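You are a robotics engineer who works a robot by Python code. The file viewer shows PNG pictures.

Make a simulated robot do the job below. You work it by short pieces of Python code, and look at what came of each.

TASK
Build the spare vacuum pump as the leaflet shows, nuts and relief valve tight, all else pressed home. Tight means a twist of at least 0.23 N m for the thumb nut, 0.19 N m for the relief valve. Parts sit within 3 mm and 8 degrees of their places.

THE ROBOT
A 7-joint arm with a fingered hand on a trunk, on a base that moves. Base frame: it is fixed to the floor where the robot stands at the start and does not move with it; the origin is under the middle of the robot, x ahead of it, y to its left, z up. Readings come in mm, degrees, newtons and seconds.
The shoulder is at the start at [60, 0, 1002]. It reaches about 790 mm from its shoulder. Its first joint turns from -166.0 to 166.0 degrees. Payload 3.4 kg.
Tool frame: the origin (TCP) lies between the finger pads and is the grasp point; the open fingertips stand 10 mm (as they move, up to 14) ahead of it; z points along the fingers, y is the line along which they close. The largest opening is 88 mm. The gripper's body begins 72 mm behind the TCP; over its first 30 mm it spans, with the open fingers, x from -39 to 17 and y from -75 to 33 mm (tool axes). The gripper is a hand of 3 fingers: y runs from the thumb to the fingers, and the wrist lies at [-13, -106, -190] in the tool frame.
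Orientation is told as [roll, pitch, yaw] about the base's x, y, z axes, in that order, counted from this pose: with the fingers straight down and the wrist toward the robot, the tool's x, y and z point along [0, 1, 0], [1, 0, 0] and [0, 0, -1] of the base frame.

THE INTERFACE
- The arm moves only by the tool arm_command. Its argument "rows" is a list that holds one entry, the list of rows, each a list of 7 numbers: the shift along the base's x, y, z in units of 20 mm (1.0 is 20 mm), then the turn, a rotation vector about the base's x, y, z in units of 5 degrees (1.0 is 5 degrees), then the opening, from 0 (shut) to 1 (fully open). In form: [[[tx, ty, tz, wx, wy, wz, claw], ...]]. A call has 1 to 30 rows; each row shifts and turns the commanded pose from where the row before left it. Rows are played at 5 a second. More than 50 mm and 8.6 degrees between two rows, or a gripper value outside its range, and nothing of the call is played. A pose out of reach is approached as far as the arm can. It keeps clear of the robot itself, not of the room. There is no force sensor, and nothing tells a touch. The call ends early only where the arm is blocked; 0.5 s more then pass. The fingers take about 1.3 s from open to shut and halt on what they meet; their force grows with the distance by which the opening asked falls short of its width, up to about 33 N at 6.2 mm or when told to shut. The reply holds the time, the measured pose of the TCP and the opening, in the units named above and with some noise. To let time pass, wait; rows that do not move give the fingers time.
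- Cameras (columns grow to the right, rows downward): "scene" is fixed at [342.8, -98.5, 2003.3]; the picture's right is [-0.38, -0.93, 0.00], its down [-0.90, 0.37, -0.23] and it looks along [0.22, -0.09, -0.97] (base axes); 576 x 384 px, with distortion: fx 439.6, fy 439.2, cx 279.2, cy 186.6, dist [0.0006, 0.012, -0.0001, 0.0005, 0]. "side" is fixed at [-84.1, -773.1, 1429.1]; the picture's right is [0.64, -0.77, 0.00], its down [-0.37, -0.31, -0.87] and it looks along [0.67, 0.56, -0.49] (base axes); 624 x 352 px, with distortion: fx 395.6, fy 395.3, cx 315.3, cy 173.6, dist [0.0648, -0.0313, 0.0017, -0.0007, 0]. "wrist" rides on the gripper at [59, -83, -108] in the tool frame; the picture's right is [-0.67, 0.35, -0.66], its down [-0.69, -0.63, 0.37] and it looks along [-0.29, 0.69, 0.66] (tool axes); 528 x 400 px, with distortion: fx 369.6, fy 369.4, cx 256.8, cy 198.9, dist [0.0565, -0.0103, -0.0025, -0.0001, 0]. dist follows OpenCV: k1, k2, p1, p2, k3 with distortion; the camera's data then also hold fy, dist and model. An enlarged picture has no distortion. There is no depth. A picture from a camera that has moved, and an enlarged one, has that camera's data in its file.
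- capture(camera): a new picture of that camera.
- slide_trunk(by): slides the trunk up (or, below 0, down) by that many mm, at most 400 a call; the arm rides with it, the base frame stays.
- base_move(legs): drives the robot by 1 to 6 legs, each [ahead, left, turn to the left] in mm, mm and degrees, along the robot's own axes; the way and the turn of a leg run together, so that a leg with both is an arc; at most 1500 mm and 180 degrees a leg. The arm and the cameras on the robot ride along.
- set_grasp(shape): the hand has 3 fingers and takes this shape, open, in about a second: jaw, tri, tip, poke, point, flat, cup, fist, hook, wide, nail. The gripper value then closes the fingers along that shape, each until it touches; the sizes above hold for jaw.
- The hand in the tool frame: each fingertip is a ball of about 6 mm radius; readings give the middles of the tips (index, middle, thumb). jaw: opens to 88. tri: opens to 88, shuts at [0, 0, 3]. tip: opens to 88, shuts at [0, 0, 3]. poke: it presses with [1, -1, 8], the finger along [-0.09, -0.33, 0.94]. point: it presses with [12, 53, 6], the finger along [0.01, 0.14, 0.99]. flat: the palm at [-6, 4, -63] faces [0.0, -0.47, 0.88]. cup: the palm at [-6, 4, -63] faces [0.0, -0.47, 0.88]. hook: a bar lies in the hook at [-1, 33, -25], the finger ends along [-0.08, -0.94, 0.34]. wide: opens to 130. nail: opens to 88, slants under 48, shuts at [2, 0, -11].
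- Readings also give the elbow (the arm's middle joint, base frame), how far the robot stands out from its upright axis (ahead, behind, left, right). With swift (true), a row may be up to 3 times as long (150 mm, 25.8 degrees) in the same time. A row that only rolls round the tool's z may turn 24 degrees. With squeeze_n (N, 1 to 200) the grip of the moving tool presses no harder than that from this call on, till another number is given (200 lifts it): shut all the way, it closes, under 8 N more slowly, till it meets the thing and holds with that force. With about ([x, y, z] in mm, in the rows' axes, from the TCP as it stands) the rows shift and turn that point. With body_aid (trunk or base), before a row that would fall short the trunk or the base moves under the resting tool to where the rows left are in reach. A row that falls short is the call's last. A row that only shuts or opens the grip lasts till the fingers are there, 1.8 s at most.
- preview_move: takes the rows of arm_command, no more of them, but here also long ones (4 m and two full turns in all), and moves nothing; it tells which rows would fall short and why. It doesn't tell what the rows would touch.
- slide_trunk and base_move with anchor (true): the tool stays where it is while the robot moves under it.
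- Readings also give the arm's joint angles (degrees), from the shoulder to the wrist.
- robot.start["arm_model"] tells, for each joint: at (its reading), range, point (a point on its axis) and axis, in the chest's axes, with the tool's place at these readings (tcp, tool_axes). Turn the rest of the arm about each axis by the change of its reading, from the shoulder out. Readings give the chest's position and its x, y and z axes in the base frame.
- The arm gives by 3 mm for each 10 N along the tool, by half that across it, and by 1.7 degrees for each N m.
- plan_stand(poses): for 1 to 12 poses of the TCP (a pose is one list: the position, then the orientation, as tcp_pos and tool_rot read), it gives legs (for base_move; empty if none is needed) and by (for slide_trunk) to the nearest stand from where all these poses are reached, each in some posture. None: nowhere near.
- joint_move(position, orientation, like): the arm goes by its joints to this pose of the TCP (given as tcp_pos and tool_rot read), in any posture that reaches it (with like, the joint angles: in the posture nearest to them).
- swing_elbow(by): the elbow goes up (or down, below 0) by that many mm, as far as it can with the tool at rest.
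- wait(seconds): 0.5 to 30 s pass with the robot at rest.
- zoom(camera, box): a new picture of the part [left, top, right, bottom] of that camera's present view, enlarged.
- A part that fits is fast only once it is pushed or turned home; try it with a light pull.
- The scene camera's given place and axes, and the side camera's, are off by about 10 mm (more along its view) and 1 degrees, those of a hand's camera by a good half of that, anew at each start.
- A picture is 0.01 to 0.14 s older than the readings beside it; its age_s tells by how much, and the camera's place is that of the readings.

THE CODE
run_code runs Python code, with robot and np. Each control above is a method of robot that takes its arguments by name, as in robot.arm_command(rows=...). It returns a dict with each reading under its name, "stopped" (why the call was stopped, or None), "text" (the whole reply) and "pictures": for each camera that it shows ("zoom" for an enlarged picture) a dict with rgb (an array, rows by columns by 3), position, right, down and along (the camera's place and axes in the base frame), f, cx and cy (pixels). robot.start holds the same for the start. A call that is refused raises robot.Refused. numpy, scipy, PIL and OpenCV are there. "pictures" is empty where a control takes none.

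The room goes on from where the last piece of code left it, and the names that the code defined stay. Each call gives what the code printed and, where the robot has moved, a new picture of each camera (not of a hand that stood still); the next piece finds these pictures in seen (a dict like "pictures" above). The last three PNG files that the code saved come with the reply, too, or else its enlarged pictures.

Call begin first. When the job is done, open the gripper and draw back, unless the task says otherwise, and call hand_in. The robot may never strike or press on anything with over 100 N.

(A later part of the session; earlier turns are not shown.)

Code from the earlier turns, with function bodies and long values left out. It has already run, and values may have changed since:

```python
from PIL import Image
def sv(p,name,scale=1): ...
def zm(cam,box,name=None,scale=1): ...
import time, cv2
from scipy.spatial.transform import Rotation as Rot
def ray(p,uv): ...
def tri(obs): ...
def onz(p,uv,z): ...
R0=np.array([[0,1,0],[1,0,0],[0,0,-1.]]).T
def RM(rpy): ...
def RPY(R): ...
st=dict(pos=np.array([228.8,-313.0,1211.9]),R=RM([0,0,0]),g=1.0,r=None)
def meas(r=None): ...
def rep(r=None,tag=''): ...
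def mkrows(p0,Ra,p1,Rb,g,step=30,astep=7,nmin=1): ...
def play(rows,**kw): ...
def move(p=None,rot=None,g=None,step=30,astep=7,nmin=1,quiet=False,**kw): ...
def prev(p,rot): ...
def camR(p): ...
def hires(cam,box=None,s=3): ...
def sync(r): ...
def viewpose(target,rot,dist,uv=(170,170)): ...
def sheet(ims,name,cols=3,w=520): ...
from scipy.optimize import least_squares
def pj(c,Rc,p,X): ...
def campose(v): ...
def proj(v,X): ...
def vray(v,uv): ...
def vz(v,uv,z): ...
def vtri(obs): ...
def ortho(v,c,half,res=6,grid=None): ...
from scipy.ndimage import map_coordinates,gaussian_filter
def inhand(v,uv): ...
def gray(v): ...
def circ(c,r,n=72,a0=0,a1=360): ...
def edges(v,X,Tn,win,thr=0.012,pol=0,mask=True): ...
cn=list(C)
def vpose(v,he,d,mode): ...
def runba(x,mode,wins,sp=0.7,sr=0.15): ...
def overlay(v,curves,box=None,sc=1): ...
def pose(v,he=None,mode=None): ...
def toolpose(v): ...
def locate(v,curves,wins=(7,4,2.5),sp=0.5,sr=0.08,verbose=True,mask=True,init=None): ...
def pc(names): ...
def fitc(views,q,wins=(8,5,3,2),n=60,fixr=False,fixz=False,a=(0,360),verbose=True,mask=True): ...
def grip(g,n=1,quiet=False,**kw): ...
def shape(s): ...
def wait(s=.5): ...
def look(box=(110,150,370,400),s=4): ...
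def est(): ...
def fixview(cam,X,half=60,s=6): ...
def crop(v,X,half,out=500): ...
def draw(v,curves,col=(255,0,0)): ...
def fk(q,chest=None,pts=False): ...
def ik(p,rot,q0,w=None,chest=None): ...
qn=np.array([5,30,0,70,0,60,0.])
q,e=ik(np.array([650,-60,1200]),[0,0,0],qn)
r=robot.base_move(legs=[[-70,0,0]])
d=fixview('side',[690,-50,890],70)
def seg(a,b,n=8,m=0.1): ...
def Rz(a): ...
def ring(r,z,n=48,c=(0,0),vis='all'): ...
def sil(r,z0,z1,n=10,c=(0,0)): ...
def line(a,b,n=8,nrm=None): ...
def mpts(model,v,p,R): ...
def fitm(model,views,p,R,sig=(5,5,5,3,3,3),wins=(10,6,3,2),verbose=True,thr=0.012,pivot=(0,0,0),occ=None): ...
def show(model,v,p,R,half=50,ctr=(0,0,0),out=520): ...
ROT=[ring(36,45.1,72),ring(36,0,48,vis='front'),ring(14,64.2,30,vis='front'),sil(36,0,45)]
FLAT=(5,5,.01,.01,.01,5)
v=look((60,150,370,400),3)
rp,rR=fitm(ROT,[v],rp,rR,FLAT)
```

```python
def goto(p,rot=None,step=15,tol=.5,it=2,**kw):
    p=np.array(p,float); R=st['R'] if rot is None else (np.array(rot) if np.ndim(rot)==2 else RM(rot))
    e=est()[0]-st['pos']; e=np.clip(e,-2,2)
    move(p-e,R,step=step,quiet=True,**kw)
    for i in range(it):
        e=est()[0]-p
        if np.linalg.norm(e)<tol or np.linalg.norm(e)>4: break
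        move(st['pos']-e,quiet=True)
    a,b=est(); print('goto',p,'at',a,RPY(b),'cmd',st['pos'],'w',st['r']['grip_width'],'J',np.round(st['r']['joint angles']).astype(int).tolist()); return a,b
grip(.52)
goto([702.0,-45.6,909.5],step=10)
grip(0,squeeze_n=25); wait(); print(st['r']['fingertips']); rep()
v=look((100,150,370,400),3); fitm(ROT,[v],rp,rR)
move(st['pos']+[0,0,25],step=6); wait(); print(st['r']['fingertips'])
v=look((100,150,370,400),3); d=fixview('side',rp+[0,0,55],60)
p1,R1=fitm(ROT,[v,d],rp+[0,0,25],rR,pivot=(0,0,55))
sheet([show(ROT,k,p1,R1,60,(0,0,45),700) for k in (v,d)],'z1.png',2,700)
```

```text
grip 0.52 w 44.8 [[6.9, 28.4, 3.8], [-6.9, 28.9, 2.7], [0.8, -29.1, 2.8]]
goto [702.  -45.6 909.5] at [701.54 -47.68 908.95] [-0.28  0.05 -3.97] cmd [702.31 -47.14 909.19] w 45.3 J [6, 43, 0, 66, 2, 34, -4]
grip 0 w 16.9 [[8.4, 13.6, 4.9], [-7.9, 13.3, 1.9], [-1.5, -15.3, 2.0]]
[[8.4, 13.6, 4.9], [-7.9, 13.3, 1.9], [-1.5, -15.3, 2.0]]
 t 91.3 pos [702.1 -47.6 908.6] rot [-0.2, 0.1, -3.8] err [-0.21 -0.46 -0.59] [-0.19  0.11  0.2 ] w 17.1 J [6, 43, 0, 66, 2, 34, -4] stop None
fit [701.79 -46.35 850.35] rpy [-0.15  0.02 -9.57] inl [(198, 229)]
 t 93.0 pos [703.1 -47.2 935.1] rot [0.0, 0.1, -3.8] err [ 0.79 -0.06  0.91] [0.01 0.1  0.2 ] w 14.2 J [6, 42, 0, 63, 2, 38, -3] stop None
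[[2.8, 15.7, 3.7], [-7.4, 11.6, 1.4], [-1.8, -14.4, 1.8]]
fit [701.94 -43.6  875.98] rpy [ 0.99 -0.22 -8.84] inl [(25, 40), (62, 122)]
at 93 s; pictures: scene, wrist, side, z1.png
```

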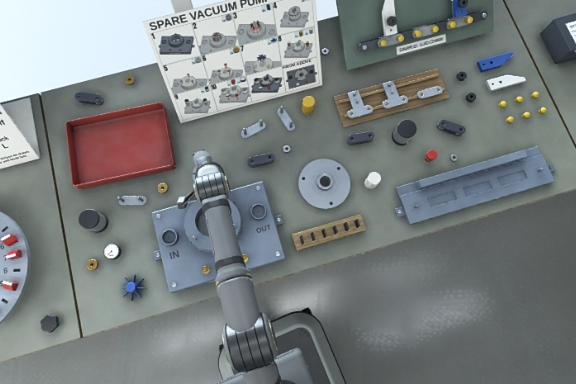

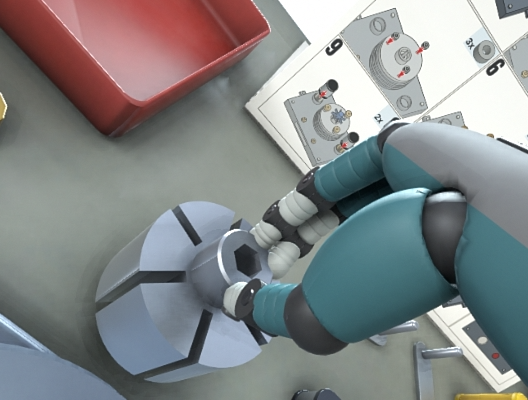

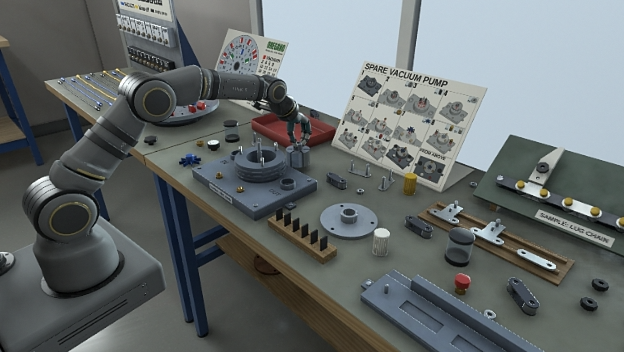

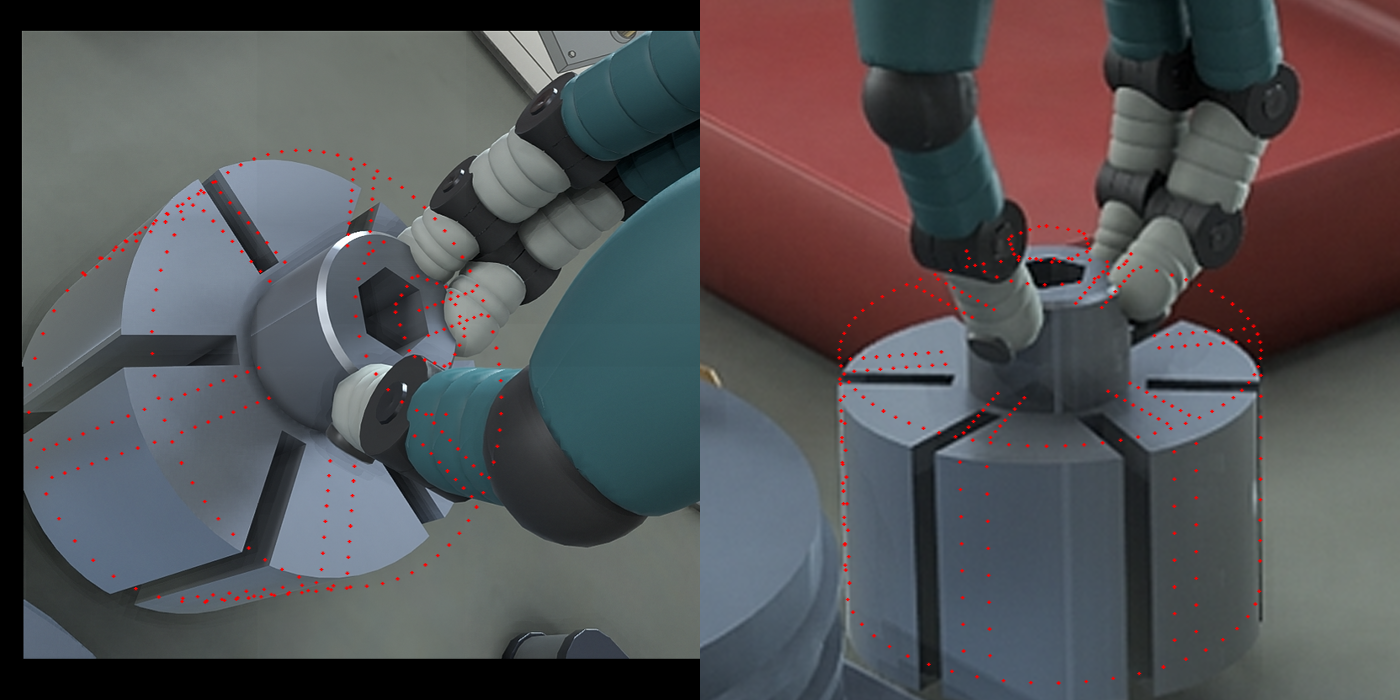

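```python
p1,R1=fitm(ROT,[v,d],rp+[0,0,21],Rz(-25),pivot=(0,0,55),wins=(24,16,10,6,3,2))
tp,tR=toolpose(v); print('boss top in tool',tR.T@(p1+R1@[0,0,65]-tp))
wait(1.0); print(st['r']['fingertips'],st['r']['grip_width'])
v=look((80,150,370,400),3); d=fixview('side',rp+[0,0,55],60)
p1,R1=fitm(ROT,[v,d],p1,R1,pivot=(0,0,55),wins=(16,10,6,3,2))
sheet([show(ROT,k,p1,R1,60,(0,0,45),700) for k in (v,d)],'z1.png',2,700)
sv(look((205,205,305,335),6),'z2.png')
```

```text
fit [701.34 -44.5  868.97] rpy [ -2.96   0.98 -24.16] inl [(118, 173), (235, 265)]
boss top in tool [4.8  0.79 0.92]
[[2.8, 15.4, 4.3], [-7.4, 11.6, 1.4], [-5.1, -15.2, 2.1]] 13.5
fit [700.37 -48.53 868.02] rpy [ -4.69  -0.54 -21.5 ] inl [(93, 133), (153, 206)]
at 94 s; pictures: scene, wrist, side, z1.png, z2.png
```

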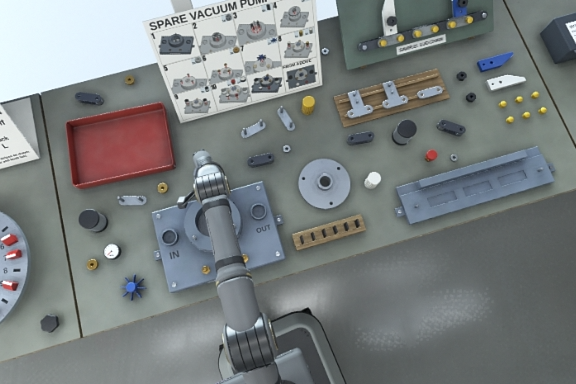

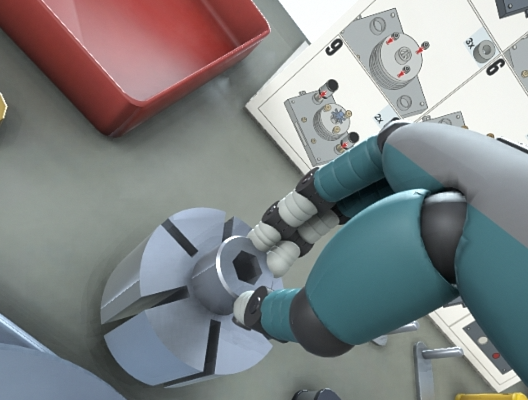

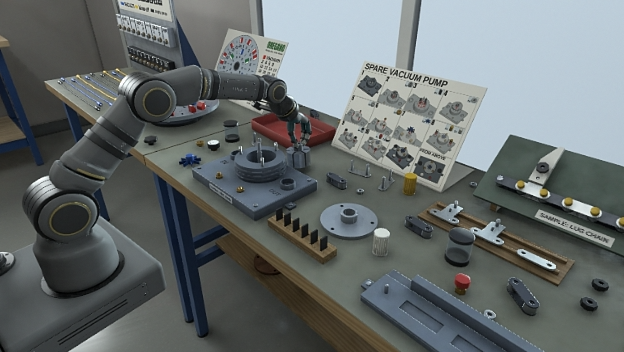

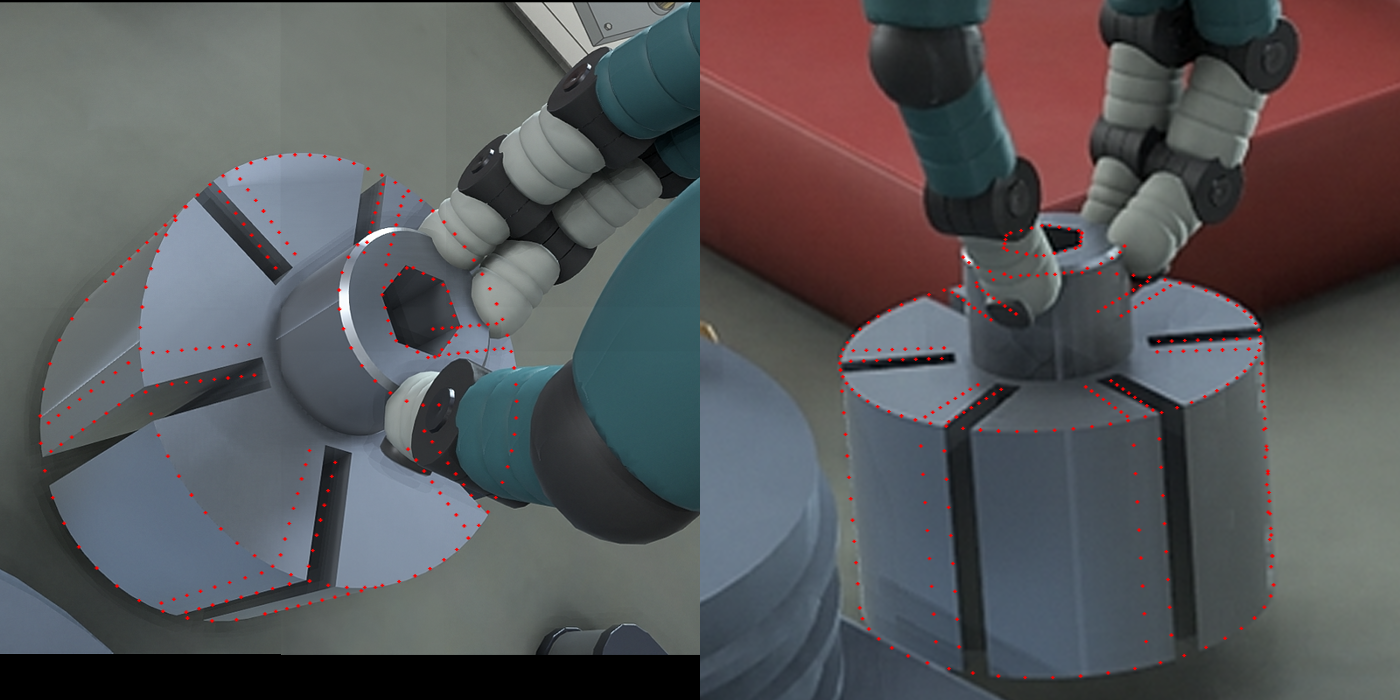

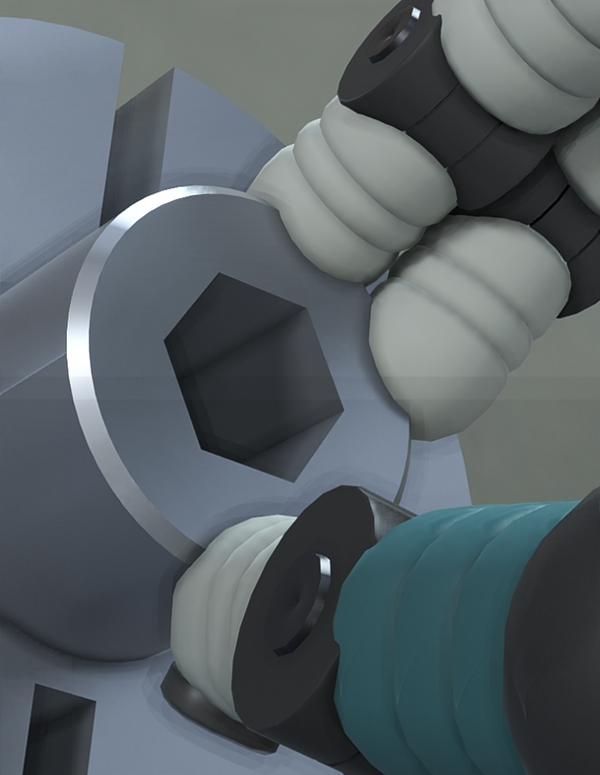

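```python
move(st['pos']+[0,0,-17],step=9)
grip(.55); wait()
v=look((80,150,370,400),3); d=fixview('side',rp+[0,0,55],60)
def rotsearch(model,views,p,angs,sig=FLAT,wins=(16,8,4,2),R=np.eye(3),**kw):
    best=None
    for a in angs:
        pp,RR=fitm(model,views,p,R@Rz(a),sig,wins=wins,verbose=False,**kw); sc=0
        for v in views:
            X,Tn=mpts(model,v,pp,RR); Xw=pp+X@RR.T; e,nr,ok=edges(v,Xw,Tn@RR.T,2.5,mask=False); sc+=(ok&(np.abs(((proj(v,Xw)-e)*nr).sum(1))<.8)).sum()
        if best is None or sc>best[0]: best=(sc,pp,RR)
    return fitm(model,views,best[1],best[2],sig,wins=(3,2),**kw)
rp,rR=rotsearch(ROT,[v,d],[701,-46,850.2],range(-40,20,10))
sheet([show(ROT,k,rp,rR,60,(0,0,45),700) for k in (v,d)],'z1.png',2,700)
```

```text
t 95.4 pos [703.9 -46.4 916.9] rot [0.1, -0.1, -3.8] err [ 1.59  0.74 -0.29] [ 0.09 -0.11  0.2 ] w 12.8 J [6, 43, 0, 65, 2, 35, -4] stop None
grip 0.55 w 47.1 [[6.5, 30.2, 2.5], [-7.8, 30.2, 2.6], [-1.3, -31.3, 1.5]]
fit [701.93 -42.63 850.22] rpy [ -0.     0.   -13.82] inl [(47, 76), (112, 188)]
at 98 s; pictures: scene, wrist, side, z1.png
```

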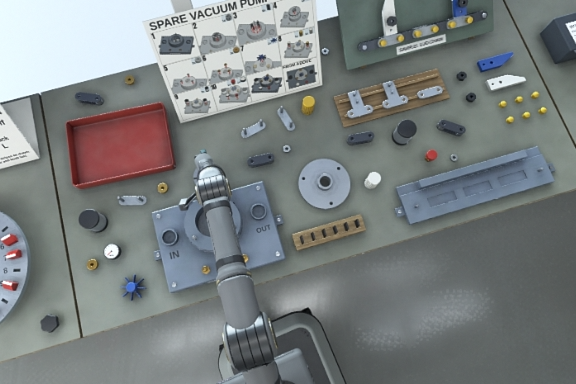

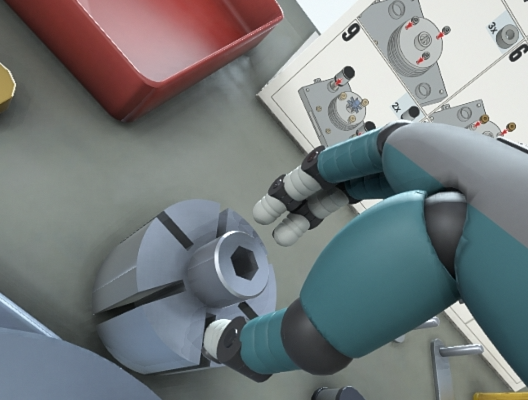

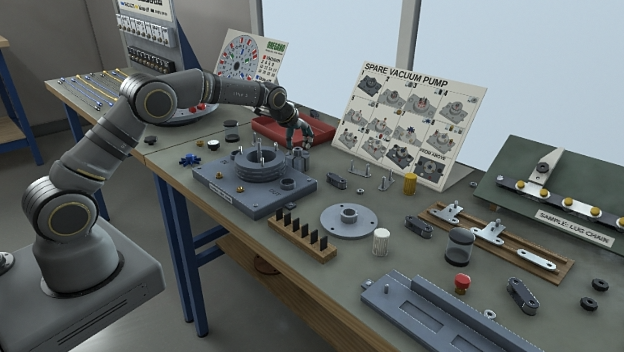

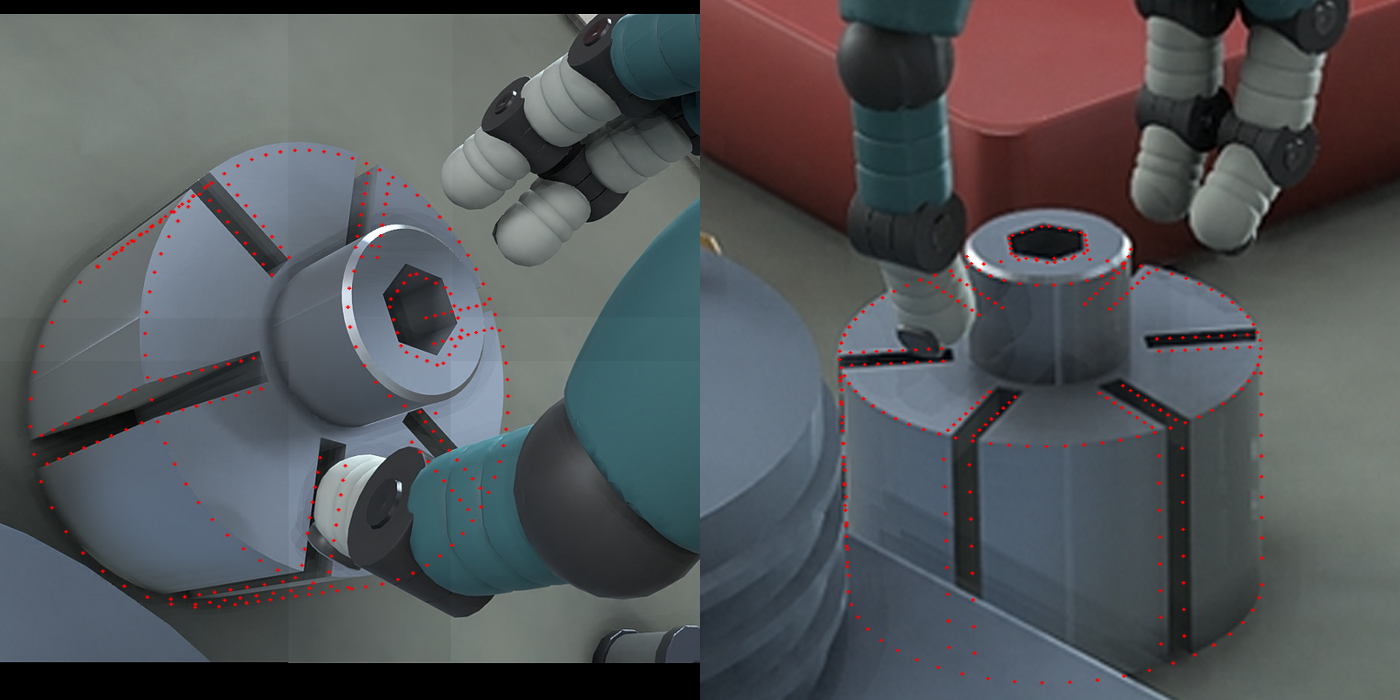

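```python
from scipy.ndimage import maximum_filter
def gmaps(v):
    if 'gm' not in v:
        g=gaussian_filter(gray(v),0.6); gy,gx=np.gradient(g); 
        v['gm']={}; v['gxy']=(gx,gy)
    return v['gm']
def omap(v,s):
    gm=gmaps(v)
    if s not in gm:
        gx,gy=v['gxy']; out=[]
        for a in np.radians(np.arange(8)*22.5):
            m=np.abs(gx*np.cos(a)+gy*np.sin(a)); t=np.abs(-gx*np.sin(a)+gy*np.cos(a)); m=np.maximum(m-1.5*t,0)
            m=(m/(m+0.012)).astype(np.float32)
            if s>1:
                m=cv2.dilate(m,np.ones((s,s),np.uint8)); m=cv2.GaussianBlur(m,(0,0),s/2)
            out.append(m)
        gm[s]=np.array(out)
    return gm[s]
def search(model,views,p,R,sig,pivot=(0,0,0),N=600,seed=0,scales=(9,9,9,5,5,5,3,3,3,1,1),occ=None):
    rng=np.random.default_rng(seed); p=np.array(p,float); pv=np.array(pivot,float); sig=np.array(sig,float)
    mu=np.zeros(6); cov=np.diag(sig**2)
    for it,s in enumerate(scales):
        ds=rng.multivariate_normal(mu,cov,N*(4 if it==0 else 1)); Rn=Rot.from_rotvec(ds[:,3:],degrees=True).as_matrix()@R; pn=p+R@pv+ds[:,:3]-Rn@pv
        Rm=Rot.from_rotvec(mu[3:],degrees=True).as_matrix()@R; pm=p+R@pv+mu[:3]-Rm@pv; sc=-0.5*((ds/sig)**2).sum(1)*0.5
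        for v in views:
            X,Tn=mpts(model,v,pm,Rm)
            if occ is not None: k=~occ(v,pm+X@Rm.T); X,Tn=X[k],Tn[k]
            W=pn[:,None]+np.einsum('nij,kj->nki',Rn,X); uv=proj(v,W); t=proj(v,W+.1*np.einsum('nij,kj->nki',Rn,Tn))-uv
            b=(np.round((np.degrees(np.arctan2(t[...,1],t[...,0]))+90)/22.5)%8).astype(int)
            M=omap(v,s if v['cam']=='wrist' else max(1,(s//2)|1)); H,Wd=M.shape[1:]
            sc=sc+M[b,np.clip(np.round(uv[...,1]).astype(int),0,H-1),np.clip(np.round(uv[...,0]).astype(int),0,Wd-1)].sum(1)
        el=ds[np.argsort(-sc)[:max(20,N//20)]]; mu=el[:10].mean(0) if it>2 else el.mean(0); cov=np.cov(el.T)*1.5+np.diag((np.minimum(sig,1)*.05)**2)
    Rm=Rot.from_rotvec(mu[3:],degrees=True).as_matrix()@R; return p+R@pv+mu[:3]-Rm@pv,Rm
def find(model,views,p,R,sig,pivot=(0,0,0),occ=None,**kw):
    p,R=search(model,views,p,R,sig,pivot,occ=occ); return fitm(model,views,p,R,sig,wins=(4,2.5,2),pivot=pivot,occ=occ,**kw)
t=time.time(); rp,rR=find(ROT,[v,d],[701,-46,850.2],Rz(-15),(3,3,1,1,1,12)); print(time.time()-t)
sheet([show(ROT,k,rp,rR,60,(0,0,45),600) for k in (v,d)],'z1.png',2,600)
```

```text
fit [703.   -41.45 849.75] rpy [ -0.15  -0.07 -11.14] inl [(199, 242), (206, 238)]
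2.6314408779144287
at 98 s; pictures: z1.png
```

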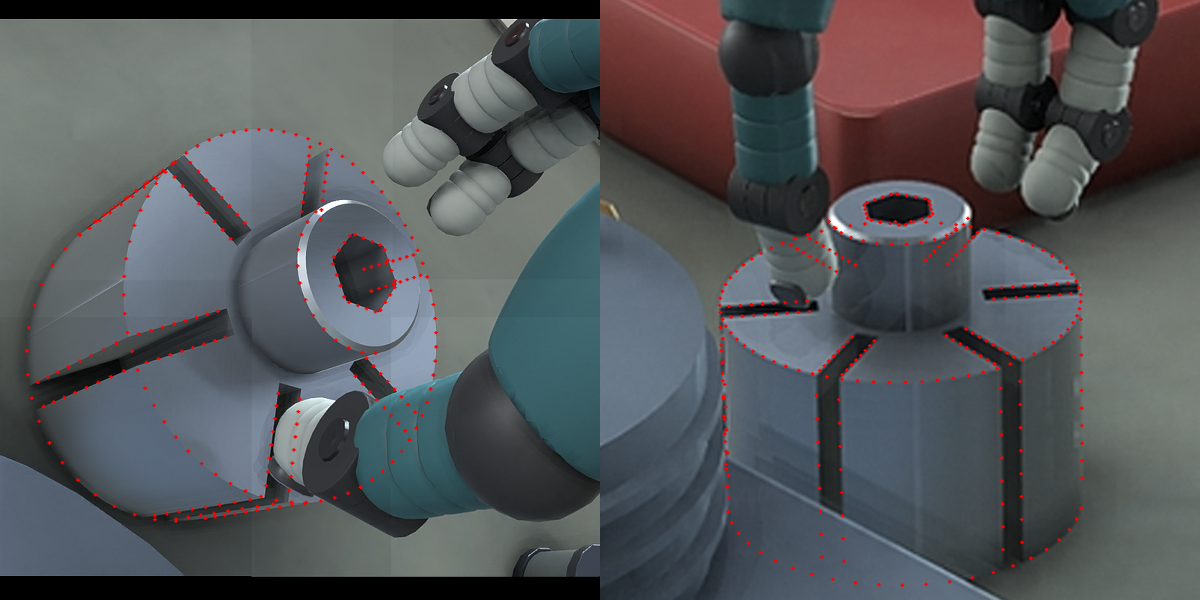

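```python
def rel(model_p,R=None):
    v=look((80,150,370,400),3); p,R=fitm(ROT,[v],model_p,R,(2,2,2,2,2,3),wins=(10,6,3,2),verbose=False); tp,tR=toolpose(v); return tR.T@(p+R@[0,0,56]-tp),Rot.from_matrix(R).as_euler('xyz',degrees=True),p,R
move([702.3,-42,909],step=10); a,_,p,R=rel(rp,rR); print(a)
for dy in (.5,.5,-.5,-.5):
    move(st['pos']+[0,dy,0]); a,_,p,R=rel(rp,rR); print(a)
```

```text
t 98.3 pos [701.4 -42.1 908.3] rot [0.1, 0.1, -3.9] err [-0.9 -0.1 -0.7] [0.11 0.09 0.1 ] w 47.2 J [5, 43, 0, 66, 2, 34, -3] stop None
[0.08 0.35 3.08]
 t 98.5 pos [701.7 -41.8 908.2] rot [0.1, 0.2, -3.9] err [-0.6 -0.3 -0.8] [0.11 0.19 0.1 ] w 47.2 J [5, 43, 0, 66, 2, 34, -3] stop None
[-0.5   0.18  2.8 ]
 t 98.8 pos [701.7 -41.9 908.3] rot [0.1, 0.1, -3.9] err [-0.6 -0.9 -0.7] [0.11 0.09 0.1 ] w 47.2 J [5, 43, 0, 66, 2, 34, -3] stop None
[-0.44  0.08  2.78]
 t 99.1 pos [701.7 -41.9 908.4] rot [0.1, 0.1, -3.9] err [-0.6 -0.4 -0.6] [0.11 0.09 0.1 ] w 47.2 J [5, 43, 0, 66, 2, 34, -3] stop None
[-0.46  0.22  2.98]
 t 99.4 pos [701.7 -41.9 908.4] rot [0.1, 0.1, -3.9] err [-0.6  0.1 -0.6] [0.11 0.09 0.1 ] w 47.2 J [5, 43, 0, 66, 2, 34, -3] stop None
[-0.44  0.15  2.94]
at 99 s; pictures: scene, wrist, side, 348_zoom.png, 349_zoom.png, 350_zoom.png
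```

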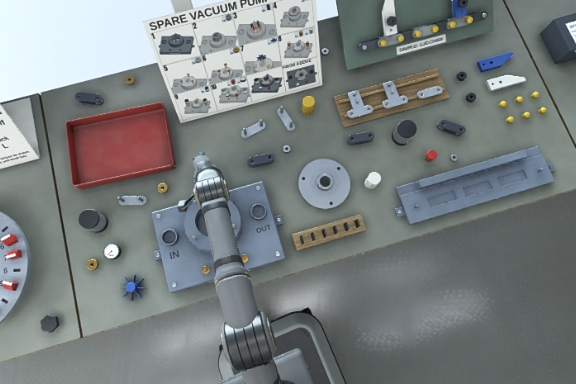

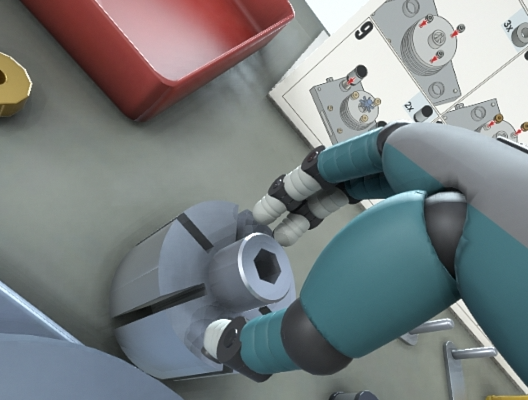

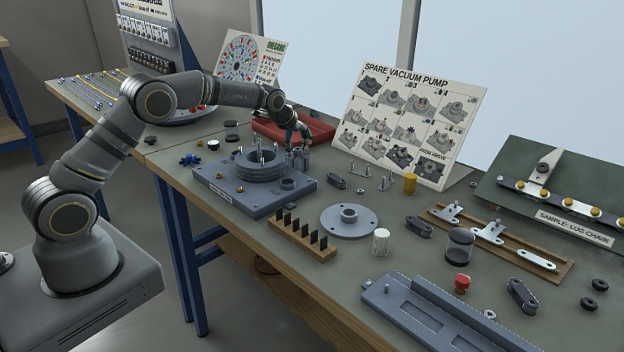

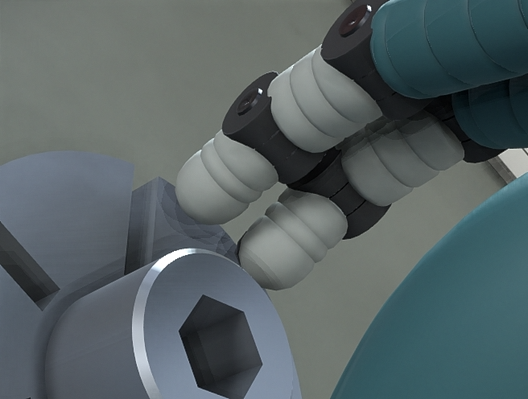

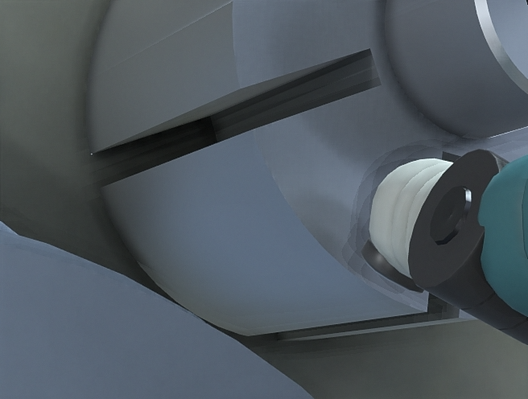

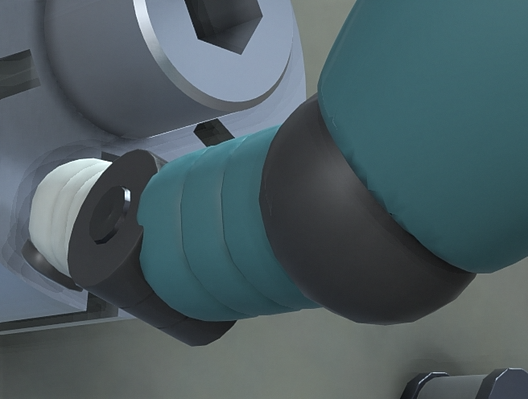

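```python
def dot(): Image.new('RGB',(8,8)).save('dot.png')
def goto(p,rot=None,step=15,tol=.5,it=2,**kw):
    p=np.array(p,float); R=st['R'] if rot is None else (np.array(rot) if np.ndim(rot)==2 else RM(rot))
    move(p,R,step=step,quiet=True,**kw); wait()
    for i in range(it):
        e=est()[0]-p
        if np.linalg.norm(e)<tol or np.linalg.norm(e)>5: break
        move(st['pos']-e,quiet=True); wait(.6)
    a,b=est(); print('goto',p,'at',a,RPY(b),'cmd',st['pos'],'w',st['r']['grip_width'],'J',np.round(st['r']['joint angles']).astype(int).tolist()); return a,b
ims=[]
for f in (4,8,12):
    grip(0,squeeze_n=f); wait(1); print(f,st['r']['grip_width'],st['r']['fingertips'],rel(rp,rR)[:2]); ims.append(look((205,215,293,315),6))
sheet(ims,'z1.png',3,520)
```

```text
grip 0 w 20.7 [[6.4, 15.6, 2.7], [-7.3, 15.5, 4.4], [0.4, -17.8, 1.8]]
4 21.2 [[7.9, 14.5, 3.3], [-7.3, 15.5, 4.4], [0.4, -17.8, 1.8]] (array([ 0.  , -0.04,  2.88]), array([ -0.1 ,  -0.49, -10.78]))
grip 0 w 19.7 [[7.2, 14.5, 2.7], [-8.1, 14.2, 3.9], [0.4, -17.8, 1.8]]
8 18.2 [[7.2, 14.5, 2.7], [-8.4, 13.6, 3.3], [0.2, -17.8, 3.9]] (array([ 0.2 , -0.28,  2.65]), array([ -0.16,  -0.18, -11.07]))
grip 0 w 18.2 [[7.2, 14.5, 2.7], [-8.4, 13.6, 3.3], [-0.4, -17.0, 2.3]]
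12 18.4 [[7.5, 13.8, 3.0], [-7.7, 13.7, 3.1], [-0.4, -17.0, 2.3]] (array([ 0.54, -0.32,  2.51]), array([ -0.14,  -0.05, -11.08]))
at 105 s; pictures: scene, wrist, side, z1.png
```

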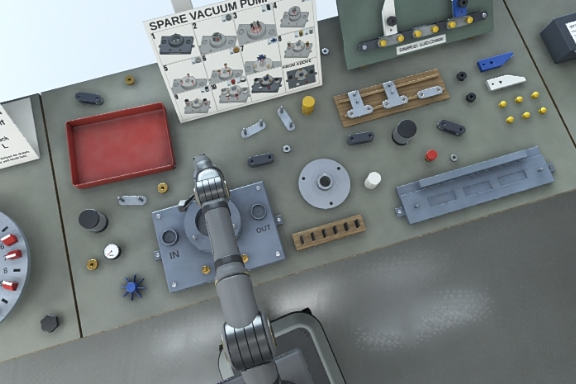

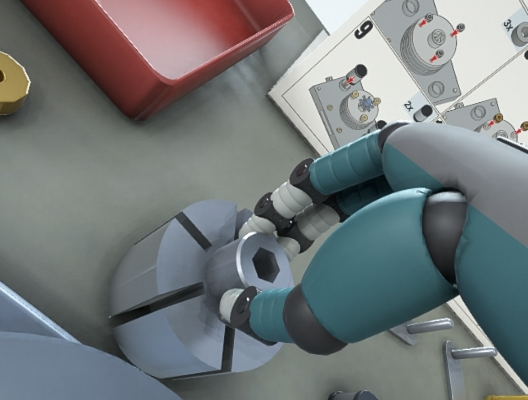

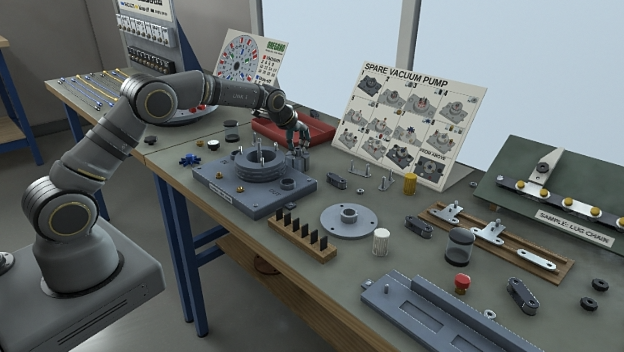

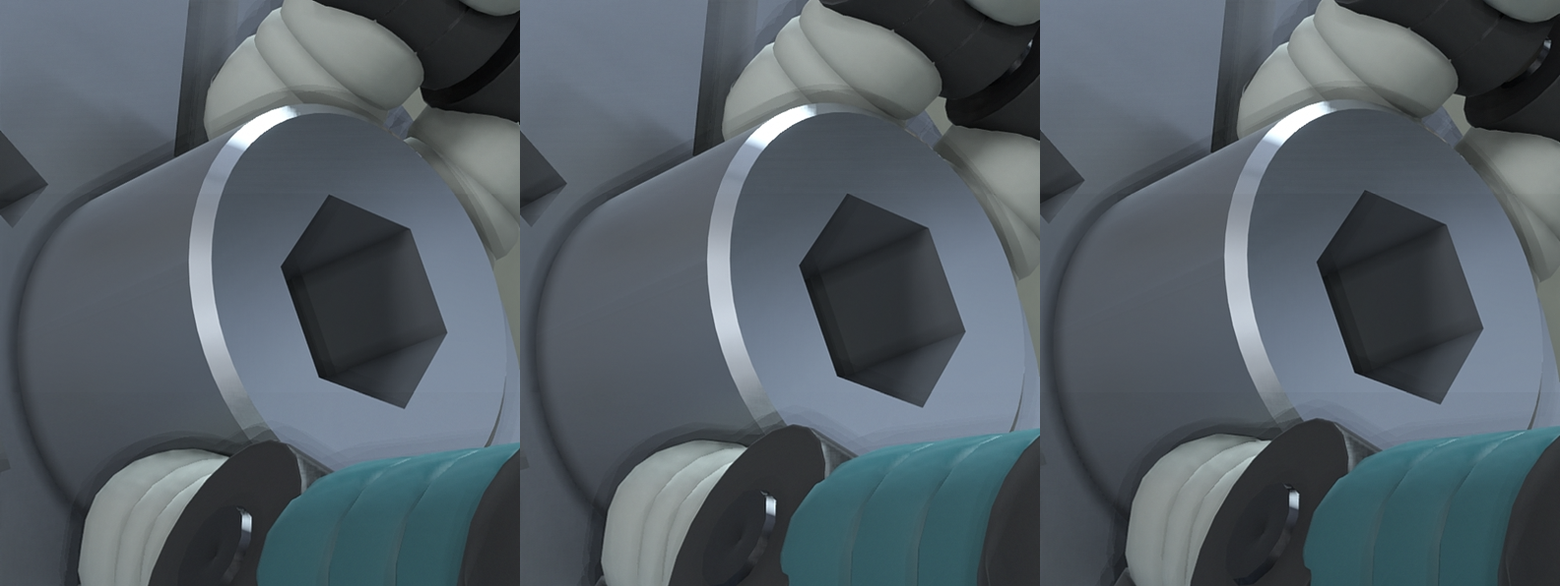

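```python
def inhand_fit(model,pt,Rt,sig=(1.5,1.5,2,2,2,4),pivot=(0,0,0),box=(80,150,370,400),s=3,fixed=(),half=50,verbose=True,**kw):
    v=look(box,s)
    if kw.get('loc'): locate(v,kw['loc'])
    tp,tR=toolpose(v); p,R=tp+tR@pt,tR@Rt
    vs=[v]+[fixview(c,p+R@np.array(pivot,float),half) for c in fixed]
    p,R=find(model,vs,p,R,sig,pivot,verbose=verbose)
    pt,Rt=tR.T@(p-tp),tR.T@R
    if verbose: print('  pivot in tool',pt+Rt@np.array(pivot,float),'rel rot',Rot.from_matrix(R0@Rt).as_euler('xyz',degrees=True),'tool',tp,'w',st['r']['grip_width'])
    return pt,Rt,p,R,vs
tp,tR=est(); pt,Rt=tR.T@(rp-tp),tR.T@rR
move(st['pos']+[0,0,10],step=4); wait()
pt,Rt,p,R,vs=inhand_fit(ROT,pt,Rt,pivot=(0,0,56),fixed=['side'],half=70)
wait(2)
pt,Rt,p,R,vs=inhand_fit(ROT,pt,Rt,pivot=(0,0,56),fixed=['side'],half=70)
sheet([show(ROT,k,p,R,60,(0,0,45),600) for k in vs],'z1.png',2,600)
```

```text
t 106.4 pos [704.  -43.4 920.6] rot [0.0, -0.2, -3.7] err [ 1.7 -1.4  1.6] [-0.01 -0.2   0.3 ] w 16.6 J [5, 42, 0, 65, 2, 35, -3] stop None
fit [702.2  -38.3  850.06] rpy [ -0.15  -0.1  -15.86] inl [(191, 226), (206, 232)]
  pivot in tool [ 4.41 -0.76 17.01] rel rot [ -0.21   0.09 -12.05] tool [702.56 -42.59 923.07] w 14.4
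fit [702.34 -38.13 850.1 ] rpy [ -0.06  -0.17 -15.78] inl [(203, 244), (192, 231)]
  pivot in tool [ 4.53 -0.67 16.96] rel rot [ -0.12   0.01 -11.96] tool [702.5  -42.6  923.07] w 13.8
at 109 s; pictures: scene, wrist, side, z1.png
```

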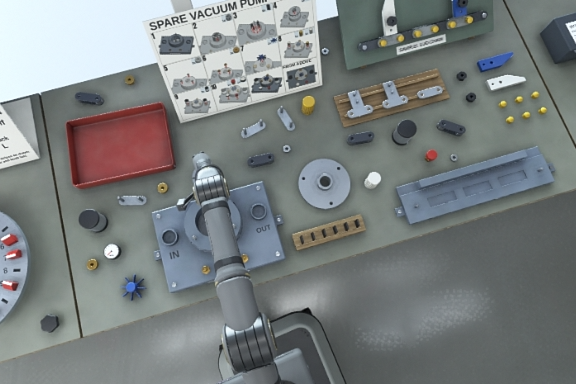

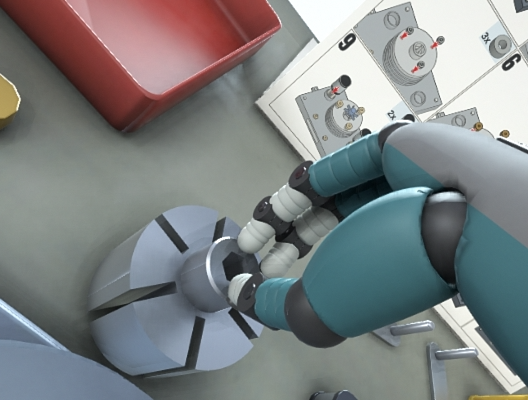

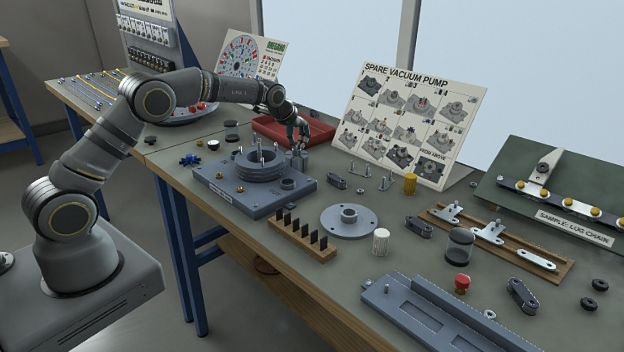

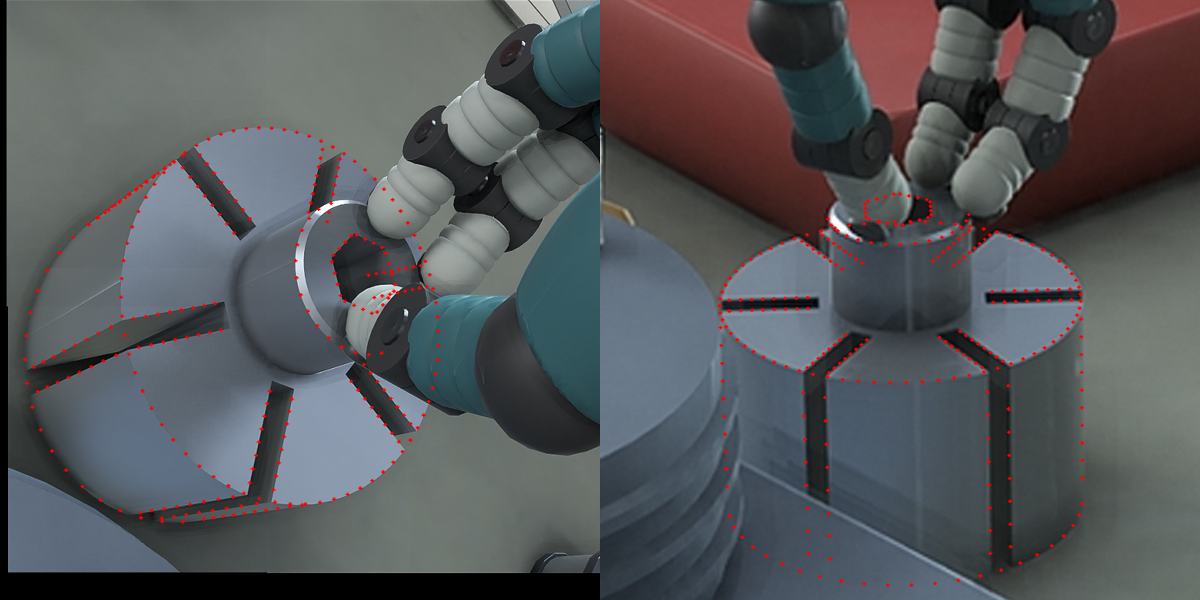

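```python
grip(.55,squeeze_n=200); wait()
v=look((80,150,370,400),3); rp,rR=find(ROT,[v],p,R,(2,2,.5,.3,.3,5))
goto([rp[0]-.3,rp[1],908.5],[0,0,-4],step=8); print(rel(rp,rR)[:2])
grip(0); wait(); print(st['r']['fingertips']); rep()
tp,tR=est(); pt,Rt=tR.T@(rp-tp),tR.T@rR
for k in range(4):
    move(st['pos']+[0,0,3],step=1.5,quiet=True); wait(); rep(); print(st['r']['fingertips'])
    pt,Rt,p,R,vs=inhand_fit(ROT,pt,Rt,pivot=(0,0,56))
sheet([show(ROT,k,p,R,60,(0,0,45),600) for k in vs+[fixview('side',p+[0,0,56],70)]],'z1.png',2,600)
```

```text
grip 0.55 w 48.2 [[6.7, 29.9, 4.2], [-7.2, 30.3, 4.3], [0.1, -31.2, 2.1]]
fit [702.78 -38.5  850.7 ] rpy [ -0.1   -0.17 -15.91] inl [(222, 235)]
goto [702.48 -38.5  908.5 ] at [703.12 -38.16 908.34] [ 0.07 -0.03 -3.88] cmd [703.04 -38.08 907.52] w 48.2 J [5, 43, -1, 66, 2, 34, -2]
(array([-0.58, -1.36,  2.01]), array([ -0.14,  -0.17, -15.91]))
grip 0 w 15.7 [[7.2, 12.8, 2.7], [-10.6, 10.4, 3.1], [-0.5, -17.5, 1.0]]
[[0.9, 13.7, 3.9], [-12.8, 10.2, 1.6], [-1.2, -16.5, 2.2]]
 t 117.2 pos [703.6 -37.1 908.1] rot [0.0, -0.1, -3.6] err [0.56 0.98 0.58] [-0.01 -0.1   0.4 ] w 15.9 J [5, 43, 0, 66, 2, 34, -2] stop None
 t 118.8 pos [704.1 -37.6 910.3] rot [0.3, -0.2, -3.8] err [ 1.06  0.48 -0.22] [ 0.29 -0.22  0.2 ] w 5.2 J [5, 43, 0, 66, 2, 34, -2] stop None
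[[9.8, 16.2, 4.5], [-7.5, -1.7, 0.0], [-1.2, -11.8, 0.9]]
fit [704.15 -29.41 851.4 ] rpy [ -0.89   0.2  -10.68] inl [(226, 244)]
  pivot in tool [9.45 0.26 2.58] rel rot [-1.2   0.29 -6.78] tool [703.6  -38.03 909.93] w 5.2
 t 120.5 pos [704.3 -37.3 912. ] rot [0.2, -0.1, -3.8] err [ 1.26  0.78 -1.52] [ 0.19 -0.11  0.2 ] w 5.0 J [5, 43, 0, 66, 2, 34, -2] stop None
[[9.8, 16.2, 4.5], [-8.2, 0.4, 1.5], [-0.3, -11.2, 0.2]]
fit [703.76 -29.72 851.77] rpy [ -1.23   1.22 -10.14] inl [(213, 242)]
  pivot in tool [8.63 0.57 3.4 ] rel rot [-1.47  1.25 -6.23] tool [703.99 -37.33 911.12] w 5.0
 t 121.8 pos [703.9 -37.3 912.9] rot [0.1, 0.1, -3.7] err [ 0.86  0.78 -3.62] [0.11 0.09 0.3 ] w 4.4 J [5, 43, -1, 66, 2, 35, -2] stop None
[[8.2, 18.1, 4.5], [-8.1, 0.4, 0.8], [2.8, -11.7, 1.0]]
fit [702.49 -30.23 853.76] rpy [ -3.65   2.64 -21.86] inl [(220, 230)]
  pivot in tool [9.93 2.18 4.18] rel rot [ -3.73   2.51 -18.05] tool [703.38 -37.66 913.77] w 4.4
 t 123.1 pos [704.3 -38.3 915. ] rot [0.0, 0.1, -3.7] err [ 1.26 -0.22 -4.52] [0.01 0.1  0.3 ] w 5.3 J [5, 43, -1, 65, 2, 35, -2] stop None
[[6.9, 18.1, 5.0], [-7.8, 1.0, 0.5], [3.0, -11.5, 1.4]]
fit [702.86 -33.63 854.9 ] rpy [ -6.9    1.36 -27.52] inl [(210, 228)]
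  pivot in tool [10.26  2.64  5.06] rel rot [ -6.85   1.24 -23.65] tool [703.83 -38.35 915.57] w 5.3
at 123 s; pictures: scene, wrist, side, z1.png
```

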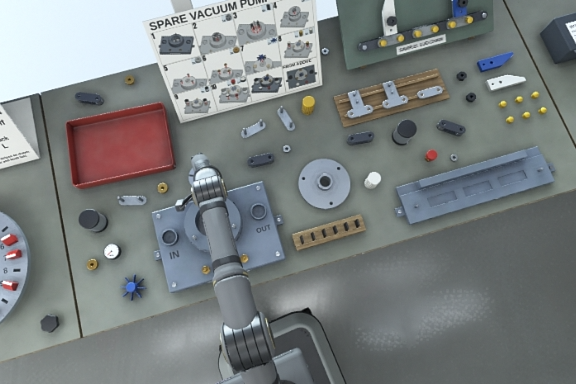

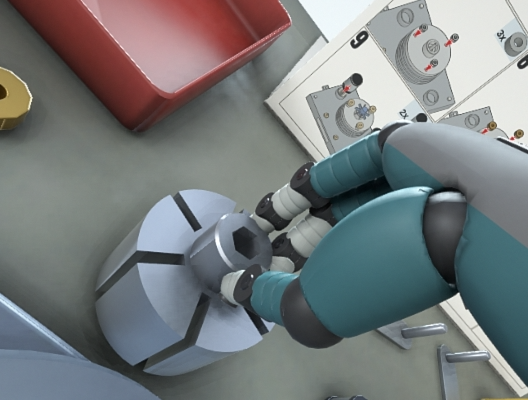

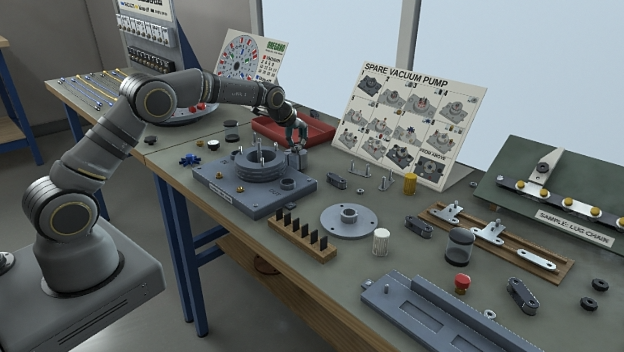

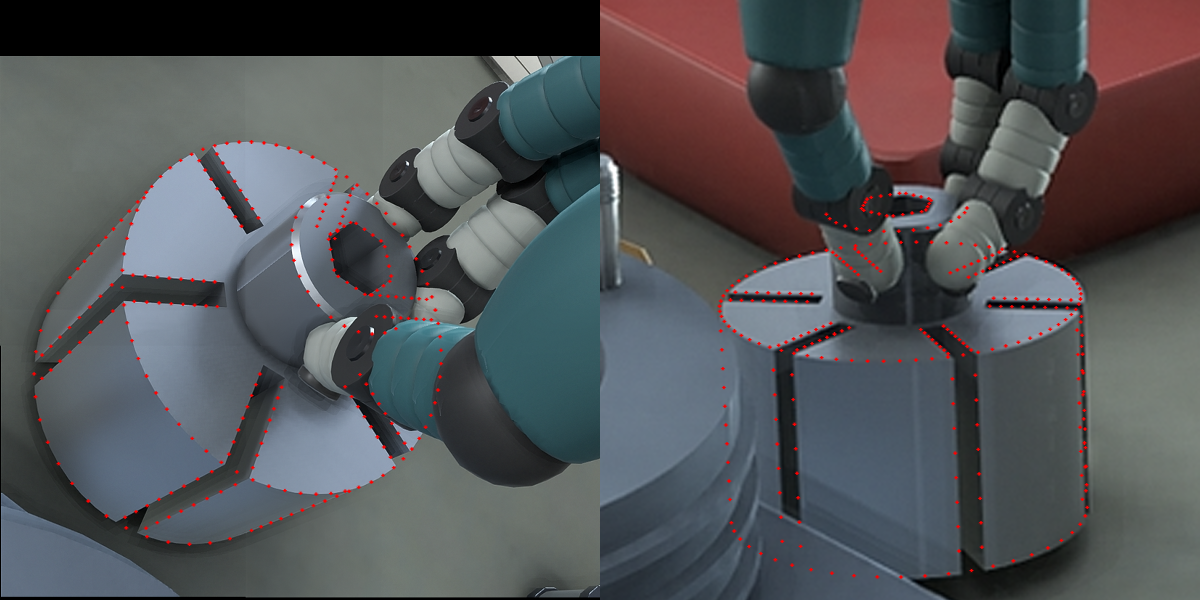

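```python
move(st['pos']+[0,0,-11],step=3); grip(.6); wait(); rep()
move([703,-35,960],step=15); grip(1.0); move([703,-35,960],[0,0,-55]); wait()
v=look((40,150,370,400),3); d=fixview('side',[703,-33,900],70)
rp,rR=find(ROT,[v,d],[703,-33,850.2],Rz(-20),(3,4,.5,.3,.3,15)); rep()
sheet([show(ROT,k,rp,rR,60,(0,0,45),600) for k in (v,d)],'z1.png',2,600)
```

```text
t 124.2 pos [704.4 -39.3 910.3] rot [0.2, -0.3, -3.9] err [ 1.36 -1.22  1.78] [ 0.18 -0.31  0.1 ] w 5.3 J [5, 43, -1, 66, 2, 34, -2] stop None
grip 0.6 w 53.5 [[7.1, 32.3, 3.4], [-7.0, 32.2, 3.6], [0.2, -33.3, 3.6]]
 t 126.2 pos [703.5 -37.9 909.4] rot [0.0, -0.1, -3.8] err [0.46 0.18 0.88] [-0.01 -0.1   0.2 ] w 53.7 J [5, 43, -1, 66, 2, 34, -2] stop None
 t 127.5 pos [703.1 -35.6 959.5] rot [0.1, 0.1, -3.8] err [ 0.1 -0.6 -0.5] [0.11 0.09 0.2 ] w 53.7 J [4, 41, -1, 60, 2, 42, -2] stop None
grip 1.0 w 81.6 [[7.3, 48.8, 2.7], [-7.6, 49.5, 3.1], [-0.2, -49.8, 0.8]]
 t 134.9 pos [703.3 -35.1 959.9] rot [0.0, 0.0, -55.0] err [ 0.3 -0.1 -0.1] [-0.  0.  0.] w 81.6 J [-14, 56, -26, 37, -9, 69, 59] stop None
fit [706.48 -29.3  850.16] rpy [ -0.06   0.01 -18.36] inl [(205, 238), (206, 235)]
 t 135.5 pos [704.1 -35.4 960.9] rot [0.0, 0.0, -54.9] err [ 1.1 -0.4  0.9] [-0.   0.   0.1] w 81.6 J [-14, 56, -26, 37, -9, 69, 59] stop None
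at 136 s; pictures: scene, wrist, side, z1.png
```

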